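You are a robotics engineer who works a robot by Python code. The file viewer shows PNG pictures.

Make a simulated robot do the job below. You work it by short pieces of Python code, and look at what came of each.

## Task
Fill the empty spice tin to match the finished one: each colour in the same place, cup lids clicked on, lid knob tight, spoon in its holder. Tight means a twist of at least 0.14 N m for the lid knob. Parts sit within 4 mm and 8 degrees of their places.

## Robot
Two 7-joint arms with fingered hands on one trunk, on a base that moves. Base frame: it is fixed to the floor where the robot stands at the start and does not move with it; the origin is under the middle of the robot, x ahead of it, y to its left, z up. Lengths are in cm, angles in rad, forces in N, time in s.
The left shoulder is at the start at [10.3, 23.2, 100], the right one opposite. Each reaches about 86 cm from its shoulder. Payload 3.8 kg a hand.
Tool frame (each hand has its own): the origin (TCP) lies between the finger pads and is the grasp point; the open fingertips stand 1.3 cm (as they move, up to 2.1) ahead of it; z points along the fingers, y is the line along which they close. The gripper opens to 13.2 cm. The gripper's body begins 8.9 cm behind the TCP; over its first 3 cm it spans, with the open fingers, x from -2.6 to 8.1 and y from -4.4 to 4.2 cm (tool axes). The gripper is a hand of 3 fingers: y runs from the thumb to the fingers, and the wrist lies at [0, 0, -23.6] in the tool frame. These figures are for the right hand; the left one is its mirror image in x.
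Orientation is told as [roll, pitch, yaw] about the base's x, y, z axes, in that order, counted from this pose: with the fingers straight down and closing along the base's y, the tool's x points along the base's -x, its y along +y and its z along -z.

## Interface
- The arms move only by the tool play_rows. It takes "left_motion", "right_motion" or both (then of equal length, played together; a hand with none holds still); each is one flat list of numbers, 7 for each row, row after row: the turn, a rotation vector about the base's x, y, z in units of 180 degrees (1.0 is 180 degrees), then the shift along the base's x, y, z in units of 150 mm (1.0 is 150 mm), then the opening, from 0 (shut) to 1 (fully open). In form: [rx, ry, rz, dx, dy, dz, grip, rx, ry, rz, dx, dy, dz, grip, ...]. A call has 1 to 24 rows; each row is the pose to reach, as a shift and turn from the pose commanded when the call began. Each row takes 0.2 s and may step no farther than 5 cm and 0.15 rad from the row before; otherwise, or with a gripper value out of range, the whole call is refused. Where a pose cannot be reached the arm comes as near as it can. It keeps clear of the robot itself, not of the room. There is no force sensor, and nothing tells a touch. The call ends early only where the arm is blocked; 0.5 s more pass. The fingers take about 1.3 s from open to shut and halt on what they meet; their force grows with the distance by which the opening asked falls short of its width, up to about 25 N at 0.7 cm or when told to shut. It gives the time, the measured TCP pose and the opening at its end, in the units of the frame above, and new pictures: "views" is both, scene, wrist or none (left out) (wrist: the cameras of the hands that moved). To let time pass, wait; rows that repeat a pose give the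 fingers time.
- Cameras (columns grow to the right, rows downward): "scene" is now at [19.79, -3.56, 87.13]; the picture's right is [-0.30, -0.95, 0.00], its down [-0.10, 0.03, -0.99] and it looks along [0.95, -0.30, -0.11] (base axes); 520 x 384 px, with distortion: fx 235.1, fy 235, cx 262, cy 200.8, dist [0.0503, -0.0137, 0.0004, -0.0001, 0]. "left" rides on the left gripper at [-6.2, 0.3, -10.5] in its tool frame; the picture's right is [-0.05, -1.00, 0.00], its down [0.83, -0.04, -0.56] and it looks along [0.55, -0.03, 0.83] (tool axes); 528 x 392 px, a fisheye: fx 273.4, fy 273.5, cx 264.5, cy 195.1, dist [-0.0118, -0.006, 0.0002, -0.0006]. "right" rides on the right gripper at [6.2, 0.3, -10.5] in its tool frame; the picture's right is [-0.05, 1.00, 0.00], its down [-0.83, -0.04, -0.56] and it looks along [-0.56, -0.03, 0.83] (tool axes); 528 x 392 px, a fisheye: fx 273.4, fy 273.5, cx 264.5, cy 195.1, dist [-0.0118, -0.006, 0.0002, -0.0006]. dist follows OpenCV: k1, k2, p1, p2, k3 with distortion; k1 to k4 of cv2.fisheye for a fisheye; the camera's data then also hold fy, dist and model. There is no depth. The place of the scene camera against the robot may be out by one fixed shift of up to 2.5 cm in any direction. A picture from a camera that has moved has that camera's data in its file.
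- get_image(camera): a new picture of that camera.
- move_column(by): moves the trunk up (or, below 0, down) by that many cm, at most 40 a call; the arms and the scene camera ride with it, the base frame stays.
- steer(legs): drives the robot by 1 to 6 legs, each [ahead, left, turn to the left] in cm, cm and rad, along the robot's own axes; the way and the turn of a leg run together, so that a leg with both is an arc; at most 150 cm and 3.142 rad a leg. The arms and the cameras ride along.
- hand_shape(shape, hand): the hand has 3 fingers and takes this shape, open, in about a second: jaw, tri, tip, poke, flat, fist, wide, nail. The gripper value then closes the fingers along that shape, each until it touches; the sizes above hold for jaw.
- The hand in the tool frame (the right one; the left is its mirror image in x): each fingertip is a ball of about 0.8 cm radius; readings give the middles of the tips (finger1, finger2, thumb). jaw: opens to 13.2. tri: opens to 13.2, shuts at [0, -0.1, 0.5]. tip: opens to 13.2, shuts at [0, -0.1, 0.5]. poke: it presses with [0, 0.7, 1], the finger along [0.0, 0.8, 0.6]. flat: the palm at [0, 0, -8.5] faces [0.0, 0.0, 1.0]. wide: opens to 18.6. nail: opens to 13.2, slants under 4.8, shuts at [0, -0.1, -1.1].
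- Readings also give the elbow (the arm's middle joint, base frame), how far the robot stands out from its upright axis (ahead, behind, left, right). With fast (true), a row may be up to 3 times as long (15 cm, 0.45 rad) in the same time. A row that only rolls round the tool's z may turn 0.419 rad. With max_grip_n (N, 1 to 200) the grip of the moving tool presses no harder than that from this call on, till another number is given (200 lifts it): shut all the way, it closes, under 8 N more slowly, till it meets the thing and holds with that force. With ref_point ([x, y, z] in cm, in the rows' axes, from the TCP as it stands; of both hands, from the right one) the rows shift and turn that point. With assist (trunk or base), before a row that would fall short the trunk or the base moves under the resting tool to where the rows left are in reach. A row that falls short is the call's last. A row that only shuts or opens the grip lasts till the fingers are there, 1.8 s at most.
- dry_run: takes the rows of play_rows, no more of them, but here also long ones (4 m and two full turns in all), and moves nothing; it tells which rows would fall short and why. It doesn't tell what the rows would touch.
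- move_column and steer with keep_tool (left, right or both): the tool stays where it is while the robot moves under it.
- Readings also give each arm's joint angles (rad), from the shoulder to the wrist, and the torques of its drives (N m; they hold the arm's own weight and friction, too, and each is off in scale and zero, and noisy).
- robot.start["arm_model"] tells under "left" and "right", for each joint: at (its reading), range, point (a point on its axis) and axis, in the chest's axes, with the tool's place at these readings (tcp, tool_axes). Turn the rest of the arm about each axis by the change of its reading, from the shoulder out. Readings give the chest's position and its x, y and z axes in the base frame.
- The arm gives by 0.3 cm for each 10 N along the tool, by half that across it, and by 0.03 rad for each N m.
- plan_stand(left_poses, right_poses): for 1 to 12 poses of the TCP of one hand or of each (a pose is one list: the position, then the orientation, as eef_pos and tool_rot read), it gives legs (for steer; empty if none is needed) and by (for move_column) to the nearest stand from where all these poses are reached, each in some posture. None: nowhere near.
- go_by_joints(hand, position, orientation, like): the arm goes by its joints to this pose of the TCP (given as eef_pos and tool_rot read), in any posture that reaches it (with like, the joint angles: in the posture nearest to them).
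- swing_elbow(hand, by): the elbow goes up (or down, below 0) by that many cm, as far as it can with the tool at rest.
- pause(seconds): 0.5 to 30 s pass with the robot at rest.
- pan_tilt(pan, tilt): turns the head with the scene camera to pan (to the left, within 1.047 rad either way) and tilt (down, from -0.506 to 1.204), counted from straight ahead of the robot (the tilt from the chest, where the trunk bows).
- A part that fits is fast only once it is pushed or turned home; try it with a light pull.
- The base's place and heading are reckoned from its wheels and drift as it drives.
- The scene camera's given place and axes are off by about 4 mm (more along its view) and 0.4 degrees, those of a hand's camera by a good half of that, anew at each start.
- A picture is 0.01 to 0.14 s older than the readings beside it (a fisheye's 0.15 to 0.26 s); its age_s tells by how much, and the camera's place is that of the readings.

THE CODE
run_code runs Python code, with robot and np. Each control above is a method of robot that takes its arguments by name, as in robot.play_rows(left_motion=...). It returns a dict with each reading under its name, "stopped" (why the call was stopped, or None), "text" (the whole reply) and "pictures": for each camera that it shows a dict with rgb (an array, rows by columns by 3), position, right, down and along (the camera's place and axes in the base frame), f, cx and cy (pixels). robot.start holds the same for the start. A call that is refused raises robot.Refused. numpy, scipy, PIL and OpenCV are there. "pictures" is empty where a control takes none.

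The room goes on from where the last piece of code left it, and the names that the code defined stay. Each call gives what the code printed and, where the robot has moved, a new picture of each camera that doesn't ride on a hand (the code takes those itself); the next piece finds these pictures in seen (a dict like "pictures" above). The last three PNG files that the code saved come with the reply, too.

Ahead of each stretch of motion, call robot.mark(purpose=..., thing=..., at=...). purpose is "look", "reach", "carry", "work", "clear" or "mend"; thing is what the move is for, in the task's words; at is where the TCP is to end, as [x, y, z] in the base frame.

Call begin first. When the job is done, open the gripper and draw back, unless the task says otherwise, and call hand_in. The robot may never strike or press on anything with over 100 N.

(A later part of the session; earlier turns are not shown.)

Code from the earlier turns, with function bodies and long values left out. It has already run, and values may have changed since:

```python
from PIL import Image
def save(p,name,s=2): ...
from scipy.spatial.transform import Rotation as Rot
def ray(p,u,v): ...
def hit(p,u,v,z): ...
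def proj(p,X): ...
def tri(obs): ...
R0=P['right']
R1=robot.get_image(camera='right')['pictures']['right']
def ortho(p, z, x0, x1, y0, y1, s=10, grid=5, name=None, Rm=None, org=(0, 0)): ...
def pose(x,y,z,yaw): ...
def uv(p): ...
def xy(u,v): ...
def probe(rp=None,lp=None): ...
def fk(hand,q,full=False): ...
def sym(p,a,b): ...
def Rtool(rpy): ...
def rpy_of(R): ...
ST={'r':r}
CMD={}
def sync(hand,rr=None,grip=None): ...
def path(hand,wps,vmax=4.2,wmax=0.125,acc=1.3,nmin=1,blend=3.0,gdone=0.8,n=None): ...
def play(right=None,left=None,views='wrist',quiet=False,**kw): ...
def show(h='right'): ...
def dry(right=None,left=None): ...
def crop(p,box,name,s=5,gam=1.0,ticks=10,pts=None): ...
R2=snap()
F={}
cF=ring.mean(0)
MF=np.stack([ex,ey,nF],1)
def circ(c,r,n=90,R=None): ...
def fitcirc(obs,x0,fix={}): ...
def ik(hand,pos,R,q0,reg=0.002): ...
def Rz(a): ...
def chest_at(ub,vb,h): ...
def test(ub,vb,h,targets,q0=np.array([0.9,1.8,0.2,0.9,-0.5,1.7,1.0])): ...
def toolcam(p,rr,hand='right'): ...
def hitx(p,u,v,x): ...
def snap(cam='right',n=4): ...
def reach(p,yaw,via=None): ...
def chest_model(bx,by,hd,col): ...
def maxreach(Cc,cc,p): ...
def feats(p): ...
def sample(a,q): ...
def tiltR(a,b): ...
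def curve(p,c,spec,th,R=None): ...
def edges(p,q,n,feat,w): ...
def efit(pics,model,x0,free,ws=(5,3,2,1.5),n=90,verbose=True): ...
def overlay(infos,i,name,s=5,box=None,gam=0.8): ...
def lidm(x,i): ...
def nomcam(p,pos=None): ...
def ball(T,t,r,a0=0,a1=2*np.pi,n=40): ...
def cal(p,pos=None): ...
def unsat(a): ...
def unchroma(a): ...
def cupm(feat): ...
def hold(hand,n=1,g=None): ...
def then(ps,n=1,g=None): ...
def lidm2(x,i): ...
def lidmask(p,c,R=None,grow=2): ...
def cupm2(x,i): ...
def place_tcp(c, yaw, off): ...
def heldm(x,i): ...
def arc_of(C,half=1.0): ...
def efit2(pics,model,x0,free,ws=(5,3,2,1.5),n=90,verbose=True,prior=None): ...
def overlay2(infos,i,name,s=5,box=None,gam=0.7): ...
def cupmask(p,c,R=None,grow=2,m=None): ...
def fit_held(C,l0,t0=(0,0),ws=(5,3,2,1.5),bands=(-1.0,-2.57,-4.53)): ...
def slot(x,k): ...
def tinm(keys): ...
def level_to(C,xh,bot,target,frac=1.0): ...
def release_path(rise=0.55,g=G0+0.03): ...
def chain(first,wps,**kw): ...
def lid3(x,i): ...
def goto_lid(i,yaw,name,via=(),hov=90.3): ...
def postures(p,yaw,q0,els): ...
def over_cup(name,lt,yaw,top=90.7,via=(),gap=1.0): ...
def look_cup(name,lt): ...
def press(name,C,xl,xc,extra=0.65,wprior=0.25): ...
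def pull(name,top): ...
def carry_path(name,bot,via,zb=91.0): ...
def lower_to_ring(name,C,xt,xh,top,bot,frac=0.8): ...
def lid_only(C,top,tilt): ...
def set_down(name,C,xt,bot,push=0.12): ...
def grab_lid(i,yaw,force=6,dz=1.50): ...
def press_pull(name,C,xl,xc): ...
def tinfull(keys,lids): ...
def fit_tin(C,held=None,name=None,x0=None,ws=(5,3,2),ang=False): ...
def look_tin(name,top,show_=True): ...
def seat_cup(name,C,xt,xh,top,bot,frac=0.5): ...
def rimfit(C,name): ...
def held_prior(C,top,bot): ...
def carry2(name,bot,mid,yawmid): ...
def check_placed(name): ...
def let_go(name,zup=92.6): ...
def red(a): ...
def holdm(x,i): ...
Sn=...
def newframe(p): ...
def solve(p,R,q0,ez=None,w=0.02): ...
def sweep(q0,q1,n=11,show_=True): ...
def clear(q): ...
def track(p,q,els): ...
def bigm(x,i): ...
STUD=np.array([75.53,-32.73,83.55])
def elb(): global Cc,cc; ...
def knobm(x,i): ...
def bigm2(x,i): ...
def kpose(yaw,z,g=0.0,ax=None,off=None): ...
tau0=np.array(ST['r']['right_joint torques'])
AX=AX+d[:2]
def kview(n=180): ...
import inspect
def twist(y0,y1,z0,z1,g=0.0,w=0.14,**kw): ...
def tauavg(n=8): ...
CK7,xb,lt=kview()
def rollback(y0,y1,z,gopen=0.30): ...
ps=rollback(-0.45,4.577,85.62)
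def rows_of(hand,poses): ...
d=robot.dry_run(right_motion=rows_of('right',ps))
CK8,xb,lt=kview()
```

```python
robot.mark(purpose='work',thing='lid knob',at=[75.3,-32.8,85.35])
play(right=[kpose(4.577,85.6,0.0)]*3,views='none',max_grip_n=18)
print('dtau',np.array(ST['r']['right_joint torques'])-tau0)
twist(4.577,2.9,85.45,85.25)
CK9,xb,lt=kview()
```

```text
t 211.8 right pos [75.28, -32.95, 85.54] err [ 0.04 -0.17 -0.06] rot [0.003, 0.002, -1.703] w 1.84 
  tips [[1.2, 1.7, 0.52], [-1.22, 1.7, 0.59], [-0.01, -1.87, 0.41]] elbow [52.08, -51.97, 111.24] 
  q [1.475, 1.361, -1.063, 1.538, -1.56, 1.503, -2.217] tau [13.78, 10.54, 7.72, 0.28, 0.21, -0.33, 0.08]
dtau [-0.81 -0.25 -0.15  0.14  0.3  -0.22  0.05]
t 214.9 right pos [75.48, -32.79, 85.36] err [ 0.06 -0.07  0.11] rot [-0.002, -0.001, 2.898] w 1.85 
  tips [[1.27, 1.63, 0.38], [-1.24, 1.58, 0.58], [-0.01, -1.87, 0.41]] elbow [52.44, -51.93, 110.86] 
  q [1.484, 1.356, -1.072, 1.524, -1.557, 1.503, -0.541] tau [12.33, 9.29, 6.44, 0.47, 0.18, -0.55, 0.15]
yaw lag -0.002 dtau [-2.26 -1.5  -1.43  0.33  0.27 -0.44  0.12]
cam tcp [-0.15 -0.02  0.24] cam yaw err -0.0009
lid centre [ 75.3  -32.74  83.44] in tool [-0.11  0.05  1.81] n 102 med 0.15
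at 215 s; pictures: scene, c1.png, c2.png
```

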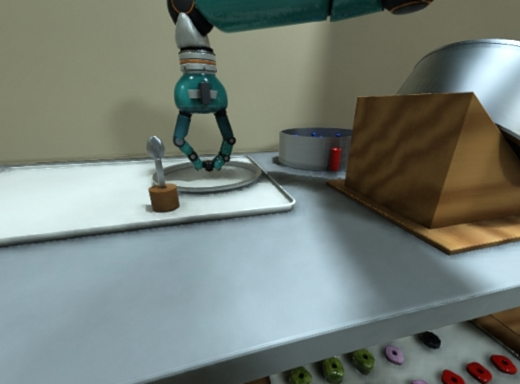

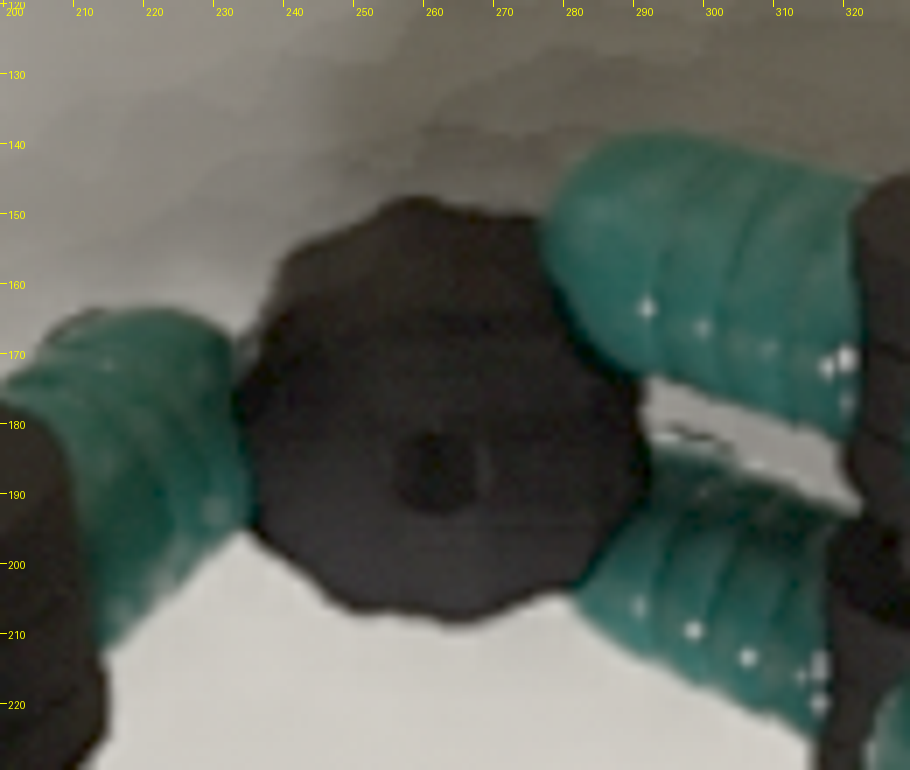

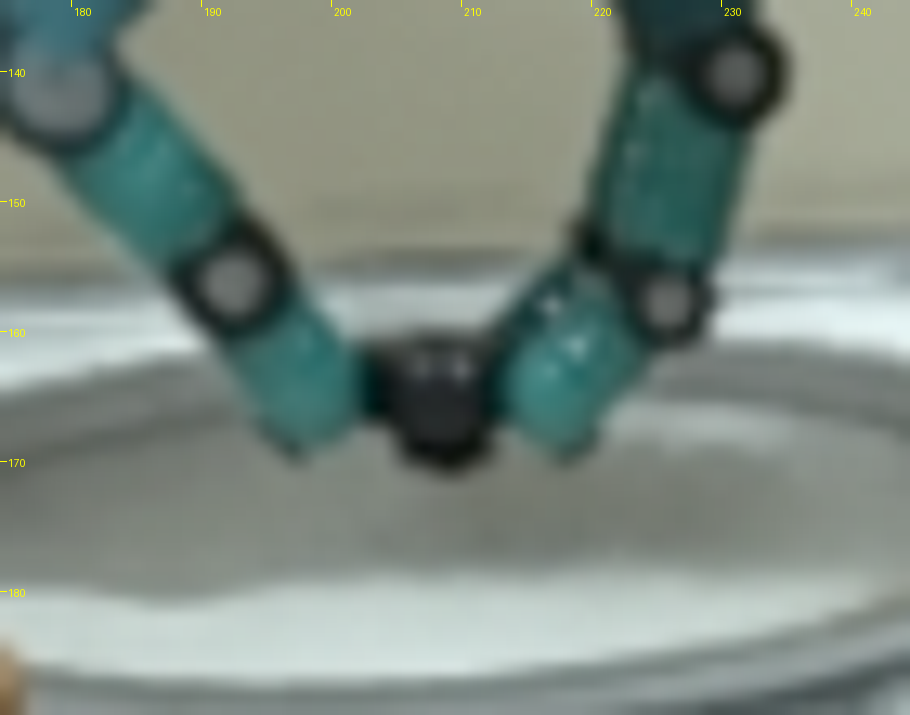

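```python
crop(CK9,(0,0,528,392),'a.png',2,0.8,0); crop(CK8,(0,0,528,392),'b.png',2,0.8,0)
SK9=snap('scene',8); crop(SK9,(145,140,275,205),'c.png',9,1.0,10)
```

```text
at 215 s; pictures: a.png, b.png, c.png
```

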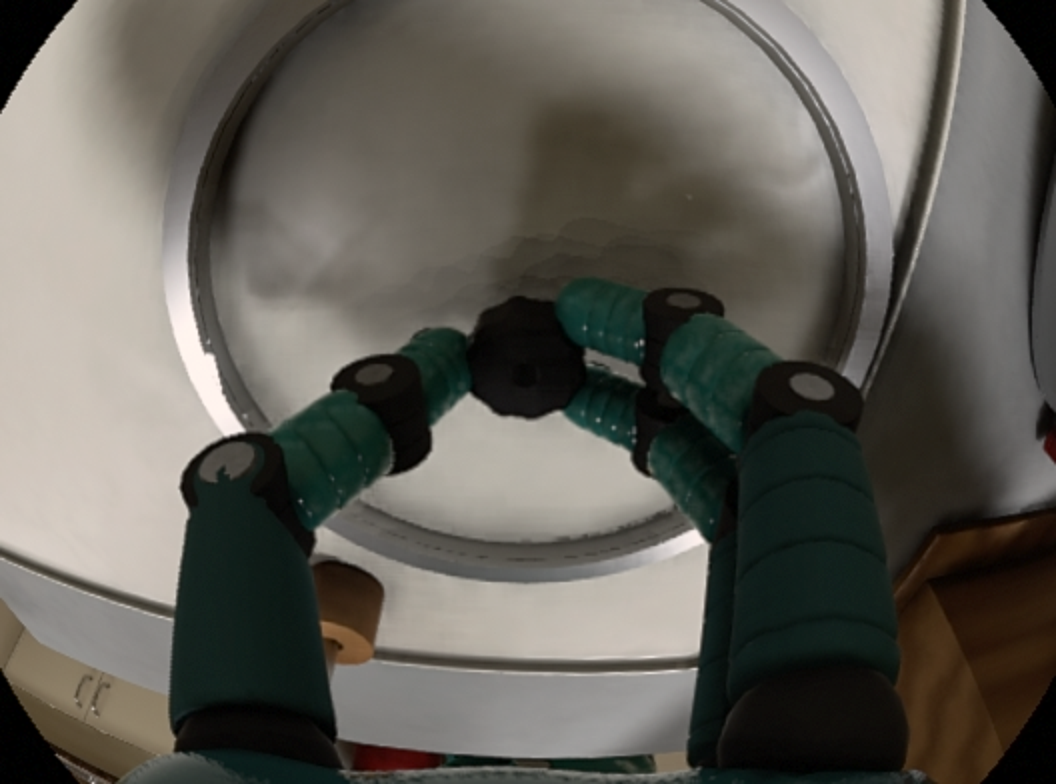

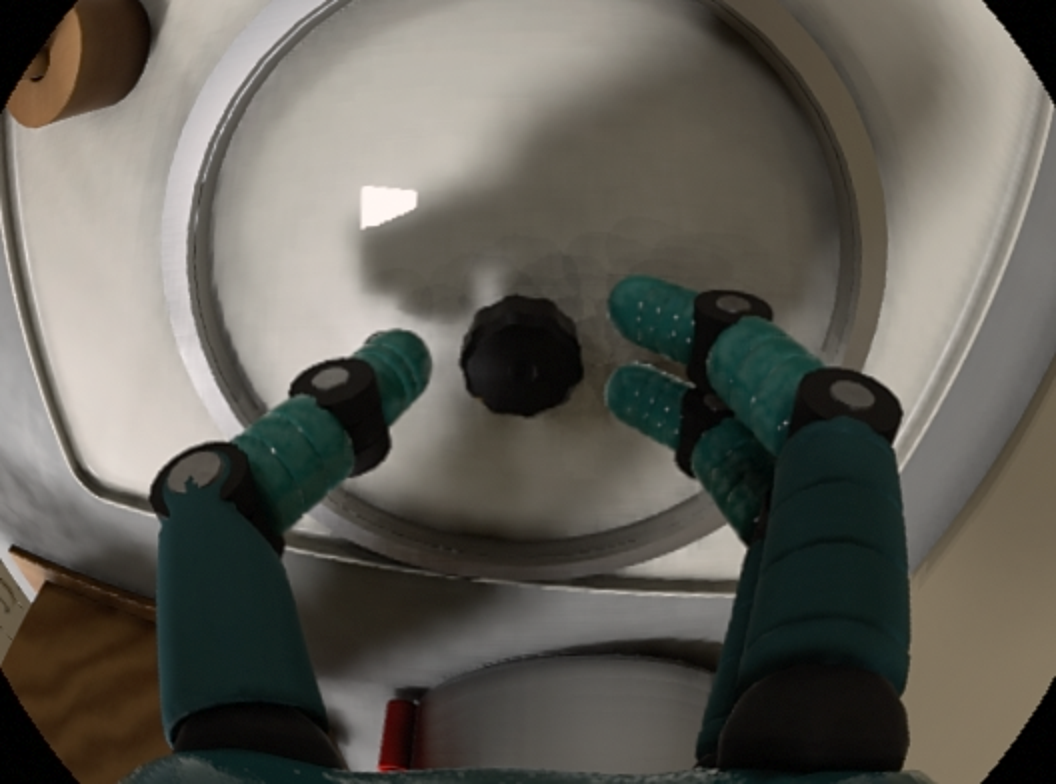

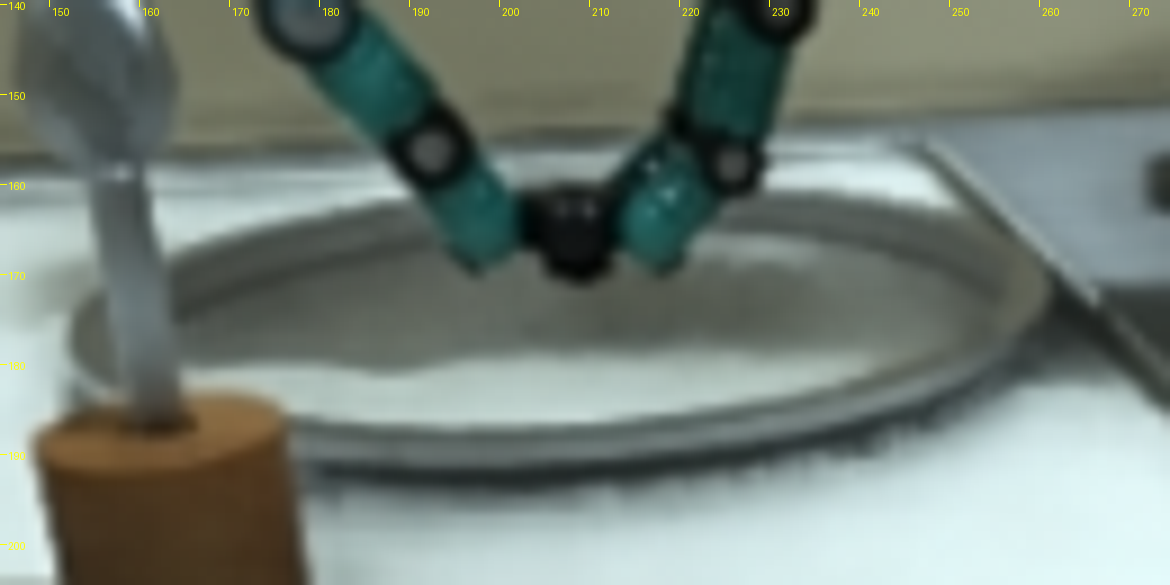

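```python
print(STUD)
names=[k for k,v in globals().items() if isinstance(v,dict) and 'rgb' in v]
for k in names:
    v=globals()[k]; print(k,v['rgb'].shape[:2],np.round(v['position'],1),np.round(v['along'],2))
print(SK9['position'])
```

```text
[ 75.53 -32.73  83.55]
S0 (384, 520) [19.8 -3.6 87.1] [ 0.95 -0.3  -0.11]
R0 (392, 528) [ 25.2 -30.4 125.1] [ 0.56 -0.03 -0.83]
L0 (392, 528) [ 49.8   6.2 117.2] [-0.55 -0.03 -0.83]
S1 (384, 520) [ 20.5  -6.  104.6] [ 0.75 -0.46 -0.48]
R1 (392, 528) [ 25.2 -30.5 143.8] [ 0.56 -0.03 -0.83]
L1 (392, 528) [ 49.9   6.1 136. ] [-0.55 -0.03 -0.83]
C (392, 528) [ 77.6 -26.9  96.8] [-0.19 -0.52 -0.83]
R2 (392, 528) [ 24.7 -67.7 130.6] [ 0.56 -0.03 -0.83]
R3 (392, 528) [ 31.  -46.1 124.7] [ 0.4  -0.38 -0.83]
T3 (392, 528) [  6.4   0.4 -10.6] [-0.56 -0.03  0.83]
R3b (392, 528) [ 31.  -46.1 124.7] [ 0.4  -0.38 -0.83]
R4 (392, 528) [ 68.7 -24.5 124.6] [ 0.55 -0.08 -0.83]
S4 (384, 520) [ 36.7  -1.7 106. ] [ 0.89 -0.26 -0.39]
T4 (392, 528) [  6.3   0.2 -10.5] [-0.56 -0.03  0.83]
T0 (392, 528) [  6.1   0.2 -10.7] [-0.56 -0.03  0.83]
T2 (392, 528) [  6.3   0.2 -10.6] [-0.55 -0.03  0.83]
R5 (392, 528) [ 69.6 -17.4 117.8] [ 0.55  0.05 -0.83]
S5 (384, 520) [32.6 -3.1 96.4] [ 0.92 -0.05 -0.39]
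R6 (392, 528) [ 77.  -19.  101.1] [ 0.55  0.03 -0.84]
S6 (384, 520) [32.6 -3.1 96.5] [ 0.92 -0.05 -0.39]
T6 (392, 528) [  6.3   0.1 -10.4] [-0.56 -0.03  0.83]
N (392, 528) [  6.2   0.3 -10.5] [-0.56 -0.03  0.83]
C6 (392, 528) [ 76.9 -18.7 101. ] [ 0.55  0.03 -0.84]
C5 (392, 528) [ 69.5 -17.2 117.7] [ 0.55  0.05 -0.83]
C7 (392, 528) [ 76.9 -18.7  95.2] [ 0.55  0.03 -0.83]
S7 (384, 520) [32.6 -3.1 96.5] [ 0.92 -0.05 -0.39]
C8 (392, 528) [ 76.9 -18.7  95.2] [ 0.55  0.03 -0.83]
C9 (392, 528) [ 76.9 -18.6  95.4] [ 0.55  0.03 -0.84]
C10 (392, 528) [ 84.7 -17.3 100.2] [ 0.55  0.03 -0.83]
S10 (384, 520) [32.6 -3.1 96.5] [ 0.92 -0.05 -0.39]
Cm (392, 528) [ 68.4  -2.9 100.3] [ 0.53  0.13 -0.84]
C11 (392, 528) [ 84.7 -17.7  97.9] [ 0.56  0.03 -0.83]
S11 (384, 520) [32.6 -3.1 96.5] [ 0.92 -0.05 -0.39]
C12 (392, 528) [ 84.7 -17.7 100.5] [ 0.55  0.03 -0.83]
S12 (384, 520) [32.6 -3.1 96.5] [ 0.92 -0.05 -0.39]
C13 (392, 528) [ 67.1 -59.2 107.1] [ 0.5  -0.24 -0.83]
C14 (392, 528) [ 66.8 -58.9  99.9] [ 0.51 -0.32 -0.8 ]
C15 (392, 528) [ 66.8 -58.9  98. ] [ 0.51 -0.32 -0.79]
C16 (392, 528) [ 67.  -60.  103.9] [ 0.5  -0.24 -0.83]
C_ (392, 528) [ 62.4 -54.6 103. ] [ 0.43 -0.35 -0.83]
S (384, 520) [ 32.1 -15.6  96.8] [ 0.74 -0.54 -0.39]
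Cw (392, 528) [ 70.8   2.8 100.3] [ 0.53  0.16 -0.83]
CG (392, 528) [ 61.4 -67.1 107. ] [ 0.52  0.19 -0.83]
CG2 (392, 528) [ 61.5 -67.2 103.1] [ 0.52  0.19 -0.84]
Cn (392, 528) [ 66.  -55.5 106.4] [ 0.55  0.08 -0.83]
Sn (384, 520) [ 32.  -15.7  96.4] [ 0.74 -0.54 -0.39]
CL0 (392, 528) [ 53.3 -35.4 100.7] [ 0.55  0.08 -0.83]
CR (392, 528) [ 62.5 -54.5 110.9] [ 0.43 -0.35 -0.83]
CR2 (392, 528) [ 62.4 -54.6 103. ] [ 0.43 -0.35 -0.83]
CRL (392, 528) [ 62.1 -54.6 100.4] [ 0.45 -0.34 -0.83]
CR3 (392, 528) [ 62.4 -54.6 103. ] [ 0.43 -0.35 -0.83]
CK0 (392, 528) [ 63.2 -37.1 108.9] [-0.08  0.55 -0.83]
CK1 (392, 528) [ 64.  -36.3 100.9] [-0.15  0.53 -0.83]
CK2 (392, 528) [ 66.3 -35.1  94.8] [-0.35  0.43 -0.83]
CK3 (392, 528) [ 77.9 -26.9 100.4] [-0.19 -0.52 -0.83]
Tk (392, 528) [  6.3   0.5 -10.4] [-0.56 -0.03  0.83]
CK4 (392, 528) [ 77.8 -26.9  96.5] [-0.19 -0.52 -0.83]
CK5 (392, 528) [ 77.6 -26.9  96.3] [-0.19 -0.52 -0.83]
CK6 (392, 528) [ 77.  -38.9  96.1] [-0.15  0.53 -0.83]
CK7 (392, 528) [ 69.8 -29.7  95.9] [ 0.49 -0.27 -0.83]
CK8 (392, 528) [ 76.5 -26.6  96.1] [-0.1  -0.54 -0.83]
CK9 (392, 528) [ 81.4 -34.7  95.7] [-0.53  0.16 -0.83]
SK9 (384, 520) [ 32.  -15.7  96.8] [ 0.74 -0.54 -0.39]
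[ 32.04 -15.66  96.75]
at 215 s; pictures: none, as the robot has not moved
```

```python
print(F if not isinstance(F,dict) else {k:np.round(v,2) for k,v in F.items()}); print(MF,cF)
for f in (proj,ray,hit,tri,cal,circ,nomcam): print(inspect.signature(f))
k0=F.get('knob',None)
ims=[]
for P in (R0,R1,R2):
    if k0 is not None:
        u,v=proj(P,np.array([k0]))[0] if np.ndim(proj(P,np.array([k0])))==2 else proj(P,k0)
        print(u,v); ims.append(crop(P,(int(u)-25,int(v)-25,int(u)+25,int(v)+25),None,8,0.7,10))
if ims:
    W=Image.new('RGB',(400*len(ims),400)); [W.paste(im,(400*i,0)) for i,im in enumerate(ims)]; W.save('a.png')
u,v=np.ravel(proj(Sn,np.array([STUD]))); print(u,v)
crop(Sn,(175,135,245,190),'b.png',13,0.7)
```

```text
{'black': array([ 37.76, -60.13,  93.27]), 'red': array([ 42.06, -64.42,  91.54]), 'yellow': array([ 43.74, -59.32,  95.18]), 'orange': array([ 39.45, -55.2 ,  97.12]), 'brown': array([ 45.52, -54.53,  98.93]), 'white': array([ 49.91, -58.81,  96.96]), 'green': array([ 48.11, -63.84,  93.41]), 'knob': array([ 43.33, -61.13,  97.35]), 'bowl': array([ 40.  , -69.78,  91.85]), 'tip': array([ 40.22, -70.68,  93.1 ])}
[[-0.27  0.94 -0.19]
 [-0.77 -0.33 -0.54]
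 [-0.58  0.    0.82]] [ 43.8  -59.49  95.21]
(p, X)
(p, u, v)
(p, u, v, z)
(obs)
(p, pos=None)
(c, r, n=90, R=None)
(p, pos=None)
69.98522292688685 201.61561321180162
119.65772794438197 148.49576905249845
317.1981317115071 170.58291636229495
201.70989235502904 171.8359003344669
at 215 s; pictures: a.png, b.png
```

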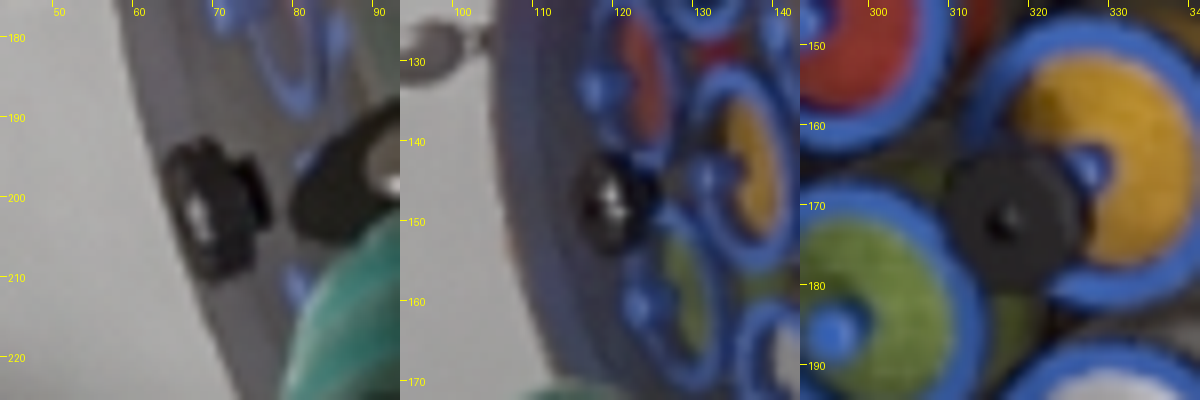

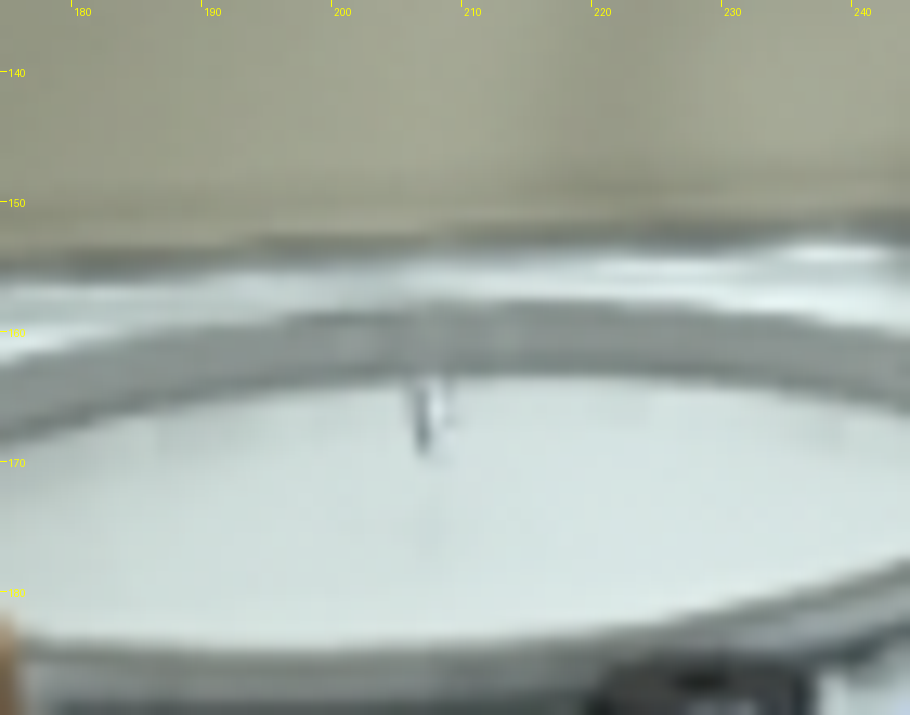

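```python
robot.mark(purpose='work',thing='lid knob',at=[75.3,-32.8,85.15])
twist(2.9,1.2,85.25,85.18)
if ST['r']['right_joint torques'][6]<0.3:
    twist(1.2,-0.45,85.18,85.12)
CK10,xb,lt=kview()
```

```text
t 218.1 right pos [75.61, -32.86, 85.33] err [0.15 0.04 0.15] rot [0.001, 0.0, 1.198] w 1.85 
  tips [[1.27, 1.63, 0.38], [-1.24, 1.58, 0.58], [-0.01, -1.87, 0.41]] elbow [52.41, -51.68, 111.06] 
  q [1.484, 1.356, -1.077, 1.517, -1.555, 1.501, 1.154] tau [11.68, 8.49, 6.07, 0.25, 0.17, -0.64, 0.13]
yaw lag -0.002 dtau [-2.91 -2.3  -1.8   0.11  0.26 -0.53  0.1 ]
t 221.4 right pos [75.39, -32.94, 85.32] err [ 0.11 -0.02  0.2 ] rot [0.004, -0.002, -0.452] w 1.85 
  tips [[1.27, 1.63, 0.38], [-1.21, 1.55, 0.58], [-0.01, -1.87, 0.41]] elbow [52.21, -51.99, 111.56] 
  q [1.489, 1.368, -1.087, 1.532, -1.55, 1.489, 2.812] tau [11.08, 8.36, 5.65, 0.46, 0.23, -0.54, 0.17]
yaw lag -0.002 dtau [-3.51 -2.43 -2.22  0.32  0.32 -0.43  0.14]
cam tcp [ 0.07 -0.02  0.26] cam yaw err -0.0019
lid centre [ 75.38 -32.96  83.4 ] in tool [-0.1   0.01  1.72] n 107 med 0.11
at 221 s; pictures: scene, c1.png, c2.png
```

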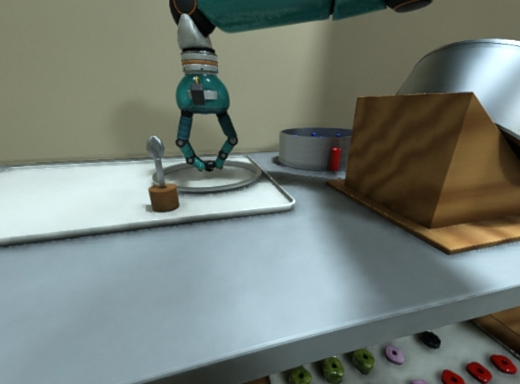

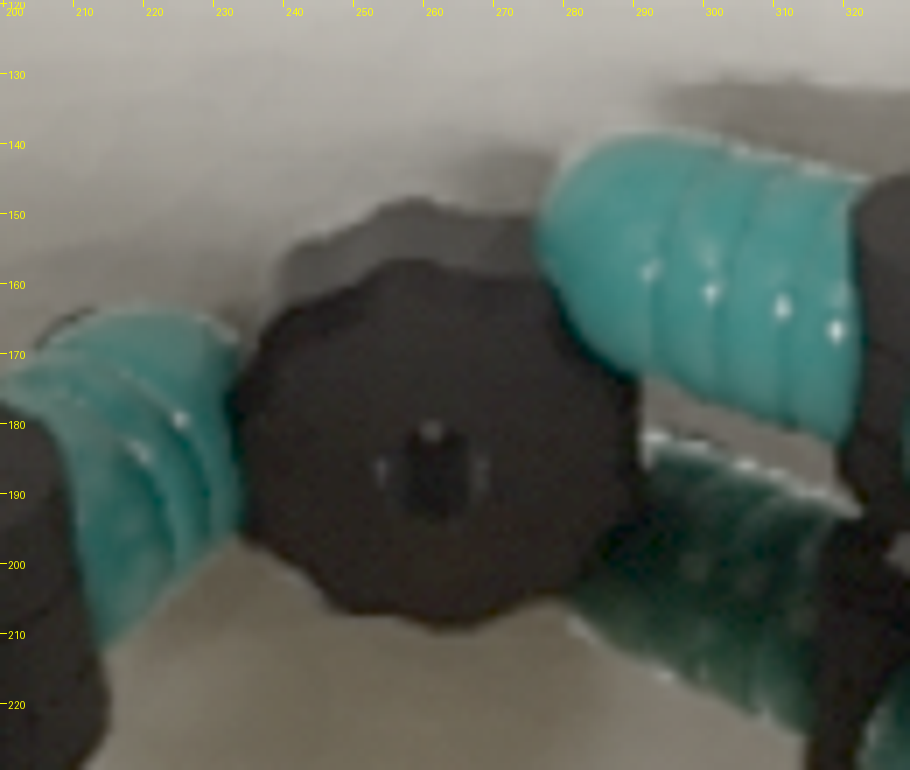

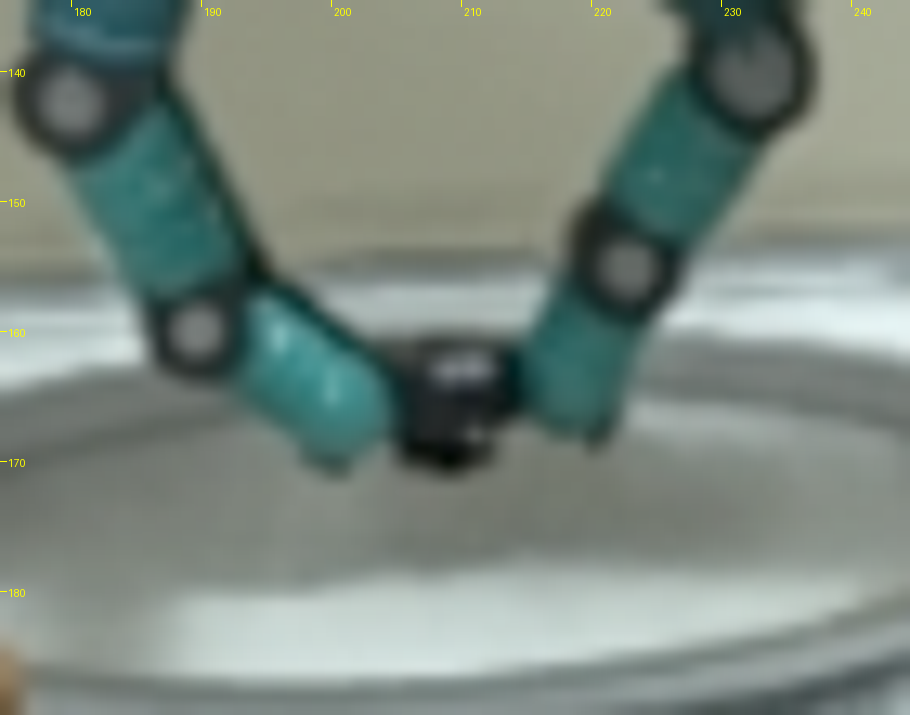

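```python
SK10=snap('scene',8)
robot.mark(purpose='work',thing='lid knob',at=[75.3,-32.8,85.3])
ps=rollback(-0.45,4.577,85.6); ps+=[kpose(4.577,85.6,0.0)]*2
play(right=ps,views='none')
print('dtau',np.array(ST['r']['right_joint torques'])-tau0)
twist(4.577,2.9,85.4,85.25)
if ST['r']['right_joint torques'][6]<0.28:
    twist(2.9,1.2,85.25,85.2)
    if ST['r']['right_joint torques'][6]<0.28:
        twist(1.2,-0.45,85.2,85.15)
CK11,xb,lt=kview(); SK11=snap('scene',8)
```

```text
t 226.5 right pos [75.26, -32.8, 85.51] err [ 0.02 -0.02 -0.09] rot [0.002, -0.002, -1.709] w 1.86 
  tips [[1.22, 1.52, 0.53], [-1.21, 1.55, 0.58], [0.01, -1.9, 0.43]] elbow [52.27, -51.58, 110.91] 
  q [1.468, 1.354, -1.047, 1.532, -1.569, 1.515, -2.211] tau [14.36, 11.73, 8.32, 0.15, 0.0, -0.14, 0.08]
dtau [-0.23  0.94  0.45  0.01  0.09 -0.03  0.05]
t 229.7 right pos [75.46, -32.7, 85.35] err [0.04 0.02 0.1 ] rot [0.001, -0.001, 2.897] w 1.78 
  tips [[1.22, 1.52, 0.53], [-1.21, 1.55, 0.58], [0.08, -1.8, 0.32]] elbow [52.3, -51.53, 111.17] 
  q [1.484, 1.353, -1.079, 1.52, -1.557, 1.499, -0.539] tau [11.63, 8.55, 6.32, 0.02, 0.27, -0.11, 0.05]
yaw lag -0.003 dtau [-2.96 -2.24 -1.55 -0.12  0.36  0.    0.02]
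t 232.8 right pos [75.62, -32.95, 85.34] err [ 0.16 -0.05  0.14] rot [0.001, -0.003, 1.198] w 1.78 
  tips [[1.22, 1.52, 0.53], [-1.21, 1.55, 0.58], [0.08, -1.8, 0.32]] elbow [52.59, -51.69, 111.09] 
  q [1.477, 1.354, -1.079, 1.518, -1.557, 1.492, 1.154] tau [11.6, 9.68, 6.19, 0.16, 0.29, -0.21, 0.15]
yaw lag -0.002 dtau [-2.99 -1.11 -1.68  0.02  0.38 -0.1   0.12]
t 235.7 right pos [75.3, -32.97, 85.27] err [ 0.02 -0.05  0.12] rot [0.003, -0.003, -0.454] w 1.78 
  tips [[1.22, 1.52, 0.53], [-1.21, 1.55, 0.58], [0.08, -1.8, 0.32]] elbow [52.35, -51.69, 111.27] 
  q [1.506, 1.377, -1.101, 1.541, -1.545, 1.485, 2.817] tau [11.45, 9.89, 6.05, 0.1, 0.05, -0.18, 0.17]
yaw lag -0.004 dtau [-3.14 -0.9  -1.82 -0.04  0.14 -0.07  0.14]
cam tcp [ 0.04 -0.1   0.22] cam yaw err -0.0041
lid centre [ 75.36 -32.95  83.44] in tool [-0.08  0.01  1.71] n 108 med 0.15
at 236 s; pictures: scene, c1.png, c2.png
```

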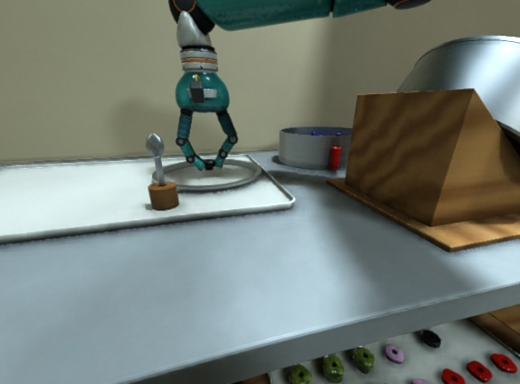

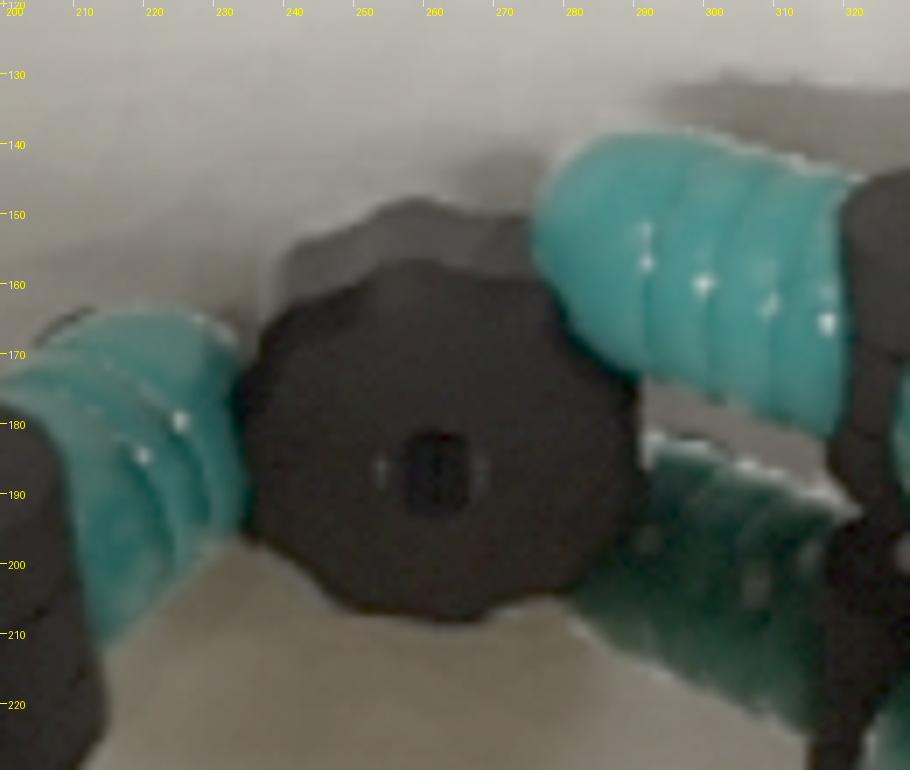

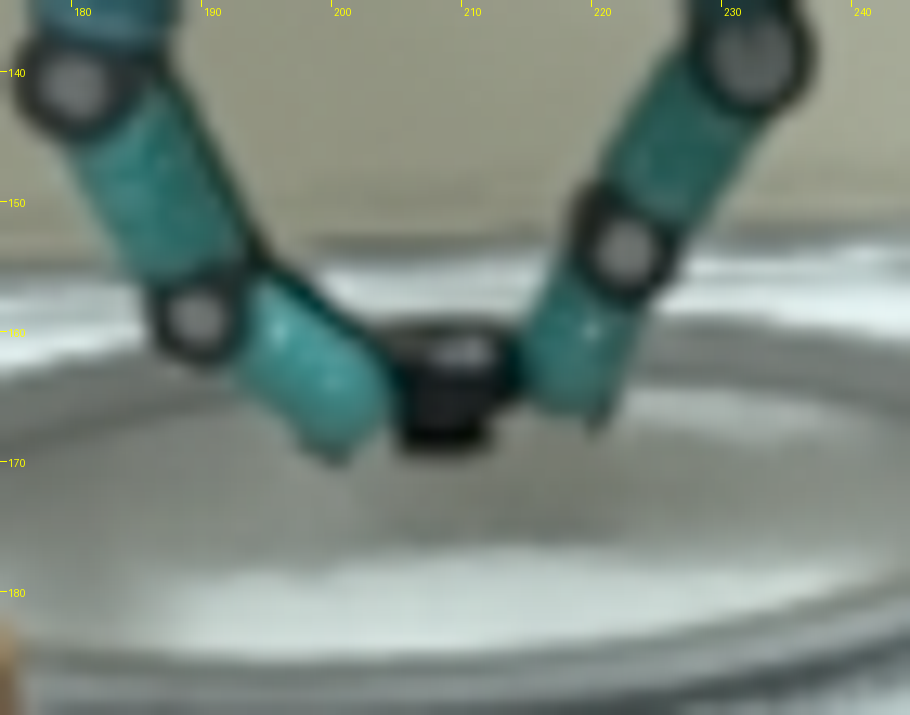

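```python
import cv2
from scipy.optimize import least_squares
from scipy.ndimage import map_coordinates, gaussian_filter
def knob_edge(C,u0=262,v0=178,angs=None):
    g=C['rgb'].astype(float).mean(2); out=[]
    for a in angs:
        rr=np.arange(20,40,0.1); vals=map_coordinates(g,[v0+rr*np.sin(a),u0+rr*np.cos(a)],order=1)
        d=np.gradient(gaussian_filter(vals,4)); i=np.argmax(d); out.append(rr[i])
    return np.array(out)
angs=np.radians(np.r_[np.arange(62,140,3),np.arange(-125,-68,3)])
ref=knob_edge(CK7,angs=angs)
for n in ['CK5','CK6','CK7','CK8','CK9','CK10','CK11']:
    C=globals()[n]; e=knob_edge(C,angs=angs)-ref
    lo=e[:26].mean(); up=e[26:].mean()
    xb,infb=efit2([C],bigm2,[*AX,83.5,10.4],[0,1,2],ws=(8,5,3,2,1.5),n=400,verbose=False); lt=C['Rt'].T@(xb[:3]-C['tcp'])
    # predicted image place of a point 1.5 cm above the lid centre
    uv_=np.ravel(proj(C,np.array([xb[:3]+[0,0,1.5]])))
    dv=(lo-up)/2/0.92
    print(n,'knob dv %.2f size %.2f'%(dv,(lo+up)/2),'lid',np.round(lt,3),'pred v %.2f'%uv_[1],'resid %.2f'%(dv-uv_[1]+179))
A=crop(SK10,(185,148,235,192),None,12,0.7); B=crop(SK11,(185,148,235,192),None,12,0.7)
W=Image.new('RGB',(1200,528)); W.paste(A,(0,0)); W.paste(B,(600,0)); W.save('a.png')
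print(SK10['position'],SK11['position'],Sn['position'])
```

```text
CK5 knob dv -1.25 size 0.01 lid [-0.11  0.1   2.24] pred v 176.60 resid 1.15
CK6 knob dv -0.61 size 0.35 lid [-0.14  0.12  2.13] pred v 178.39 resid -0.00
CK7 knob dv 0.00 size 0.00 lid [-0.11  0.11  2.04] pred v 178.86 resid 0.14
CK8 knob dv 0.26 size 0.75 lid [-0.07 -0.03  1.94] pred v 179.25 resid 0.01
CK9 knob dv 1.22 size 0.74 lid [-0.11  0.05  1.82] pred v 181.43 resid -1.20
CK10 knob dv 1.23 size 1.04 lid [-0.1   0.01  1.72] pred v 182.44 resid -2.21
CK11 knob dv 1.18 size 0.52 lid [-0.08  0.01  1.7 ] pred v 182.19 resid -2.01
[ 32.01 -15.66  96.74] [ 32.   -15.66  96.46] [ 31.99 -15.67  96.39]
at 236 s; pictures: a.png
```

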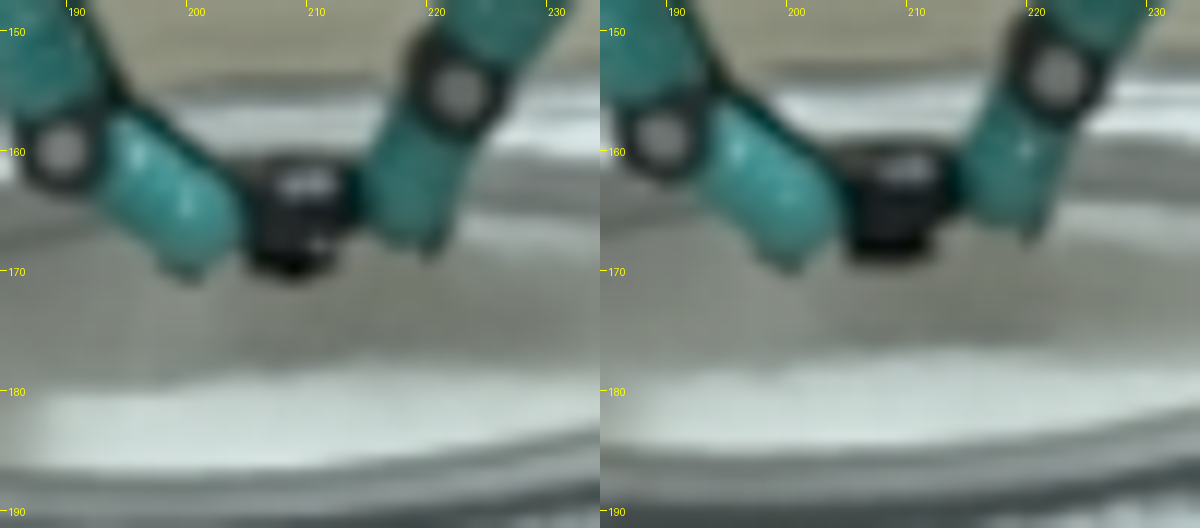

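```python
def lpose(az,rad,z,tilt,lean=0.0,g=0.0):
    er=np.array([np.cos(az),np.sin(az),0]); et=np.array([-np.sin(az),np.cos(az),0])
    R=Rot.from_rotvec(er*lean).as_matrix()@Rot.from_rotvec(et*tilt).as_matrix()@Rtool([0,0,az])
    return (np.r_[AX,z]+er*rad,R,g)
for az,tilt,lean in [(90,32,0),(95,32,0),(90,32,-12),(100,35,0)]:
    p,R,g=lpose(np.radians(az),7.8,85.0,np.radians(tilt),np.radians(lean))
    ph=p+[0,0,1.6]
    ps=path('left',[(p+[-2,7,11],R,0.0),(ph,R,0.0)])
    d=robot.dry_run(left_motion=rows_of('left',ps[:24]))
    print(az,tilt,lean,len(ps),'tool z',R[:,2],'wrist',p-23.6*R[:,2],'cam',p+R@[-6.2,0.3,-10.5]); print('   ',d['text'][:500])
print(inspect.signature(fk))
rr=ST['r']; Cc=np.array(rr['chest axes']).T; cc=np.array(rr['chest position'])
a,A,pts=fk('left',np.array(rr['left_joint angles']),True); print((Cc@pts.T).T+cc)
print([j['range'] for j in robot.start['arm_model']['left']['joints']] if 'joints' in robot.start['arm_model']['left'] else robot.start['arm_model']['left'])
```

```text
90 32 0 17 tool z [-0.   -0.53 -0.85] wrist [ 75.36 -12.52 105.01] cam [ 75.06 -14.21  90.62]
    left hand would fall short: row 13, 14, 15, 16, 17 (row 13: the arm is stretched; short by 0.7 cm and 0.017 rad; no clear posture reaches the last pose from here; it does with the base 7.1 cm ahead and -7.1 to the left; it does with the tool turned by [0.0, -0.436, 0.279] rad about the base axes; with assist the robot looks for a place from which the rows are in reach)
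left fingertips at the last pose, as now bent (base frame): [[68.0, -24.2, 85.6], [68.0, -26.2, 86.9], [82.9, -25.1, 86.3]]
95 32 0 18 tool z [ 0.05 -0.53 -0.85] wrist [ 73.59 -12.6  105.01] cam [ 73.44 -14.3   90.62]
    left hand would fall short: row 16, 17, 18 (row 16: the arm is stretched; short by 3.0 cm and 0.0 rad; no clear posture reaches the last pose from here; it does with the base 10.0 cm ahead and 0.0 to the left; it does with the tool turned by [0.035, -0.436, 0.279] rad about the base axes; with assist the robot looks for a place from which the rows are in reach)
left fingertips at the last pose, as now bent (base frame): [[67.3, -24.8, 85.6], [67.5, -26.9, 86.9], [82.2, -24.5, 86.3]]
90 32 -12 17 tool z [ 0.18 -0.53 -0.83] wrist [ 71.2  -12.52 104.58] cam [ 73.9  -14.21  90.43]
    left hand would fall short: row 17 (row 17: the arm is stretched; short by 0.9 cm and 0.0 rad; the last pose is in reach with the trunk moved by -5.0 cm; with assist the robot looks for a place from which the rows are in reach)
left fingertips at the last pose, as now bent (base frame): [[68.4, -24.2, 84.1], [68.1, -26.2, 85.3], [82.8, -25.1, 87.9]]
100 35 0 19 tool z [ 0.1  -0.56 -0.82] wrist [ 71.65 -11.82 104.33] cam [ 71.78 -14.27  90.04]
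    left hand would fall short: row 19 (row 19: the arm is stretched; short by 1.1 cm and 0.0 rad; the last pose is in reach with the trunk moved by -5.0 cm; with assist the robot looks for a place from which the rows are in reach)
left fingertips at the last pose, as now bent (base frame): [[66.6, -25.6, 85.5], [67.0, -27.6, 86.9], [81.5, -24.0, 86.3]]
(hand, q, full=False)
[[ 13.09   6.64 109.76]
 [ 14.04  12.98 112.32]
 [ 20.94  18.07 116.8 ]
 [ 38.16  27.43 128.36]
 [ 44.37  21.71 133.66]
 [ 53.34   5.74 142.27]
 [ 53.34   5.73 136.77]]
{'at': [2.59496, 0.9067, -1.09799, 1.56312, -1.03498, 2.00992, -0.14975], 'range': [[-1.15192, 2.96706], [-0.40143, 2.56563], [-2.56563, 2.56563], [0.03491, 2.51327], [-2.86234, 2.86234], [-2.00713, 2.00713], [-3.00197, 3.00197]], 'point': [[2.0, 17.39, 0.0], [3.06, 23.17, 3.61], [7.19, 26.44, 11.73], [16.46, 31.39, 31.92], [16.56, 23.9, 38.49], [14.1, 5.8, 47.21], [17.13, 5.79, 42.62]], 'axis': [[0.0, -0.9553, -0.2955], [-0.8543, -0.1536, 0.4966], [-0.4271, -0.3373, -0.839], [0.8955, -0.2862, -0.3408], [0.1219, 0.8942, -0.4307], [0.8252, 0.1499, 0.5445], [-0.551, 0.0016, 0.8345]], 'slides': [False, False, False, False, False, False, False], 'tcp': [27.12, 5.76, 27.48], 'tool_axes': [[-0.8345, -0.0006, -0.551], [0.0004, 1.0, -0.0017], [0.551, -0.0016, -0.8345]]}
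at 236 s; pictures: scene
```

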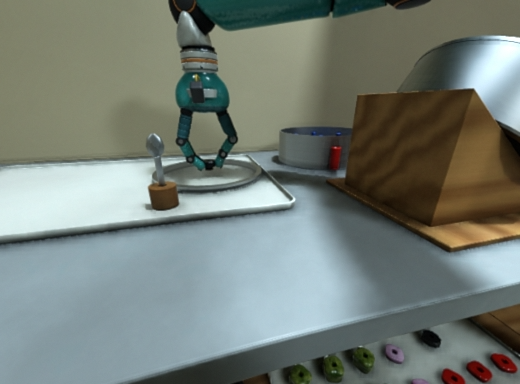

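```python
def hand_spheres(side,w=0.0):
    s=1 if side=='right' else -1; S=[]
    h=w/2
    for x,sg in ((1.3,1),(-1.3,1),(0,-1)):
        P=np.array([[x,sg*(0.8+h),0.5],[x,sg*(2.7+h*0.9),-1.2],[x,sg*(4.6+h*0.7),-4.6],[x,sg*3.6,-10]])
        for i in range(3):
            for t in np.linspace(0,1,5)[:-1]: S.append([*(P[i]+(P[i+1]-P[i])*t),0.85 if (i==0 and t<0.6) else 1.25])
    for z in (-10,-11.5):
        for y in (-2,0,2): S.append([0,y,z,2.9])
    for z in (-14,-17,-20,-23.6): S.append([0,0,z,4.4])
    for z in (-11.5,-14): S.append([-s*3.9,0,z,1.9])
    S+= [[s*6.6,0.3,-11.3,2.4],[s*8,0.3,-12.5,2.0],[s*4,0.3,-11.5,2.0]]
    return np.array(S)
HL=hand_spheres('left'); HR=hand_spheres('right',1.8)
def world(H,p,R): return np.c_[(R@H[:,:3].T).T+p,H[:,3]]
def gap(A,B): return (np.linalg.norm(A[:,None,:3]-B[None,:,:3],axis=2)-A[:,None,3]-B[None,:,3]).min()
SP=np.array([[64.85,-22.2,z,r] for z,r in ((84,2.6),(86,0.6),(87.5,0.6),(89,0.6),(90.3,1.1),(91.5,1.1))])
RH=np.concatenate([world(HR,*kpose(y,85.4)[:2]) for y in np.linspace(2.06,0.6,7)])
SHL=np.array([14.04,12.98,112.32]); res=[]
for az in range(70,125,5):
  for tilt in range(22,50,4):
    for lean in range(-32,1,4):
      for roll in range(-60,61,15):
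        p,R,g=lpose(np.radians(az),7.8,85.0,np.radians(tilt),np.radians(lean)); R=R@Rz(np.radians(roll))
        Wd=world(HL,p,R); low=Wd[:,2]-Wd[:,3]; tips=[0,12,24]; i=tips[np.argmin(low[tips])]
        er=np.array([np.cos(np.radians(az)),np.sin(np.radians(az))])
        dp=np.r_[AX+8.6*er-Wd[i,:2],83.6-low[i]]; p=p+dp; Wd[:,:3]+=dp; low=low+dp[2]
        oth=np.delete(low,[0,1,12,13,24,25]).min()-83.6
        dw=np.linalg.norm(p-23.6*R[:,2]-SHL)
        if dw>61.5 or oth<0.0: continue
        gs=gap(Wd,SP); gr=gap(Wd,RH)
        res.append((min(gs,gr),gs,gr,oth,dw,az,tilt,lean,roll,i,*p))
res=np.array(sorted(res,key=lambda r:-r[0])); print(len(res)); print(np.round(res[:20],1))
```

```text
1765
[[  1.3   4.2   1.3   0.5  60.7  85.   46.  -32.  -60.   12.   77.3 -24.   85.5]
 [  1.1   3.    1.1   0.   60.6  85.   42.  -28.  -15.   12.   76.5 -24.7  85.9]
 [  1.1   2.3   1.1   0.1  60.   90.   46.  -24.  -15.   12.   75.9 -24.6  85.9]
 [  1.1   1.1   1.2   0.1  61.1 100.   34.   -8.   30.   12.   73.9 -25.4  85.7]
 [  1.1   2.9   1.1   0.1  60.3  85.   46.  -32.  -30.   12.   76.8 -24.5  85.9]
 [  1.1   3.8   1.1   0.2  60.5  90.   46.  -24.  -60.   12.   76.6 -23.8  85.4]
 [  1.1   3.2   1.1   0.3  61.2  85.   46.  -28.  -30.   12.   76.9 -24.5  85.8]
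 [  1.1   1.4   1.1   0.   59.9 100.   46.   -8.   15.   12.   74.2 -25.   85.9]
 [  1.1   3.8   1.1   0.5  61.4  85.   46.  -28.  -45.   12.   77.1 -24.2  85.7]
 [  1.1   3.4   1.1   0.4  60.5  85.   46.  -32.  -45.   12.   77.1 -24.2  85.7]
 [  1.1   1.4   1.1   0.1  58.3  95.   46.  -24.  -15.   12.   75.2 -24.6  85.9]
 [  1.1   2.7   1.1   0.2  61.   90.   46.  -20.  -15.   12.   76.  -24.6  85.9]
 [  1.1   2.6   1.1   0.   60.7  90.   42.  -20.    0.   12.   75.7 -24.9  85.9]
 [  1.1   1.5   1.1   0.   61.5  90.   22.  -20.   30.   12.   75.  -25.5  85.4]
 [  1.1   2.    1.1   0.   58.9  90.   42.  -28.  -15.   12.   75.8 -24.7  85.9]
 [  1.    2.7   1.    0.   61.2  85.   30.  -24.    0.   12.   76.3 -25.2  85.8]
 [  1.    3.4   1.    0.4  59.6  90.   46.  -28.  -60.   12.   76.6 -23.8  85.4]
 [  1.    1.4   1.    0.   60.4  95.   34.  -16.   15.   12.   74.8 -25.2  85.8]
 [  1.    1.7   1.    0.1  61.3  90.   26.  -20.   15.   12.   75.4 -25.3  85.6]
 [  1.    1.7   1.    0.1  61.  100.   46.   -4.   15.   12.   74.3 -24.9  85.9]]
at 236 s; pictures: none, as the robot has not moved
```

```python
def lsolve(az,tilt,lean,roll,rc=8.8):
    p,R,g=lpose(np.radians(az),7.8,85.0,np.radians(tilt),np.radians(lean)); R=R@Rz(np.radians(roll))
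    Wd=world(HL,p,R); low=Wd[:,2]-Wd[:,3]; tips=[0,12,24]; i=tips[np.argmin(low[tips])]
    er=np.array([np.cos(np.radians(az)),np.sin(np.radians(az))])
    p=p+np.r_[AX+rc*er-Wd[i,:2],83.6-low[i]]; return p,R
for cfg in [(85,30,-24,0),(85,38,-26,-15),(85,44,-28,-45),(90,40,-20,-15)]:
    p,R=lsolve(*cfg); Wd=world(HL,p,R)
    print(cfg,p,'dw %.1f'%np.linalg.norm(p-23.6*R[:,2]-SHL),'spoon %.1f'%gap(Wd,SP),'low',np.round(np.sort(Wd[:,2]-Wd[:,3])[:6]-83.6,2))
    out=[]
    for y in (2.69,2.06,1.6,1.2,0.8,0.4,0,-0.45):
        B=world(HR,*kpose(y,85.4)[:2]); D=np.linalg.norm(Wd[:,None,:3]-B[None,:,:3],axis=2)-Wd[:,None,3]-B[None,:,3]; i,j=np.unravel_index(D.argmin(),D.shape); out.append('%.1f:%.1f(%d,%d)'%(y,D.min(),i,j))
    print('   ',out)
    ps=path('left',[(p+[-3,8,11],R,0.0),(p+[0,0,-0.5],R,0.0)])
    print('   path spoon gap %.1f'%min(gap(world(hand_spheres('left',13.2*g),q,Rq),SP) for q,Rq,g in ps))
    d=robot.dry_run(left_motion=rows_of('left',ps[:24])); print('   ',len(ps),d['text'][:300])
```

```text
(85, 30, -24, 0) [ 76.34 -24.96  85.76] dw 61.2 spoon 2.7 low [0.   0.03 0.14 0.17 0.29 0.65]
    ['2.7:1.7(27,31)', '2.1:3.6(46,46)', '1.6:3.8(3,15)', '1.2:2.6(3,16)', '0.8:1.5(3,17)', '0.4:1.0(0,16)', '0.0:1.3(3,5)', '-0.5:1.0(0,4)']
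   path spoon gap 2.6
    17 every row is in reach
left fingertips at the last pose, as now bent (base frame): [[70.1, -23.5, 81.3], [69.5, -25.5, 82.4], [83.3, -25.7, 88.0]]
(85, 38, -26, -15) [ 76.62 -24.63  85.87] dw 60.9 spoon 3.1 low [0.   0.1  0.17 0.27 0.34 0.74]
    ['2.7:1.6(0,29)', '2.1:3.7(0,28)', '1.6:4.0(3,15)', '1.2:2.8(3,16)', '0.8:1.5(3,17)', '0.4:1.0(3,18)', '0.0:1.1(3,6)', '-0.5:1.0(0,5)']
   path spoon gap 2.9
    19 every row is in reach
left fingertips at the last pose, as now bent (base frame): [[69.9, -24.8, 82.2], [69.6, -26.6, 83.8], [83.9, -23.9, 87.2]]
(85, 44, -28, -45) [ 77.16 -24.06  85.68] dw 61.2 spoon 3.8 low [0.   0.32 0.55 0.64 0.83 0.87]
    ['2.7:1.7(3,30)', '2.1:3.8(0,28)', '1.6:4.7(4,15)', '1.2:3.3(4,17)', '0.8:1.8(4,18)', '0.4:0.8(4,19)', '0.0:1.0(4,7)', '-0.5:0.9(3,6)']
   path spoon gap 3.5
    22 every row is in reach
left fingertips at the last pose, as now bent (base frame): [[70.3, -26.9, 84.7], [71.1, -28.1, 86.6], [84.0, -21.0, 84.2]]
(90, 40, -20, -15) [ 76.04 -24.51  85.82] dw 60.9 spoon 2.7 low [0.   0.22 0.27 0.45 0.49 1.02]
    ['2.7:1.8(0,29)', '2.1:4.0(0,27)', '1.6:3.9(3,15)', '1.2:2.6(3,17)', '0.8:1.4(3,18)', '0.4:1.0(3,18)', '0.0:1.0(3,6)', '-0.5:1.0(0,5)']
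   path spoon gap 2.4
    19 every row is in reach
left fingertips at the last pose, as now bent (base frame): [[69.0, -25.3, 82.9], [69.1, -27.1, 84.5], [83.4, -23.2, 86.4]]
at 236 s; pictures: scene
```

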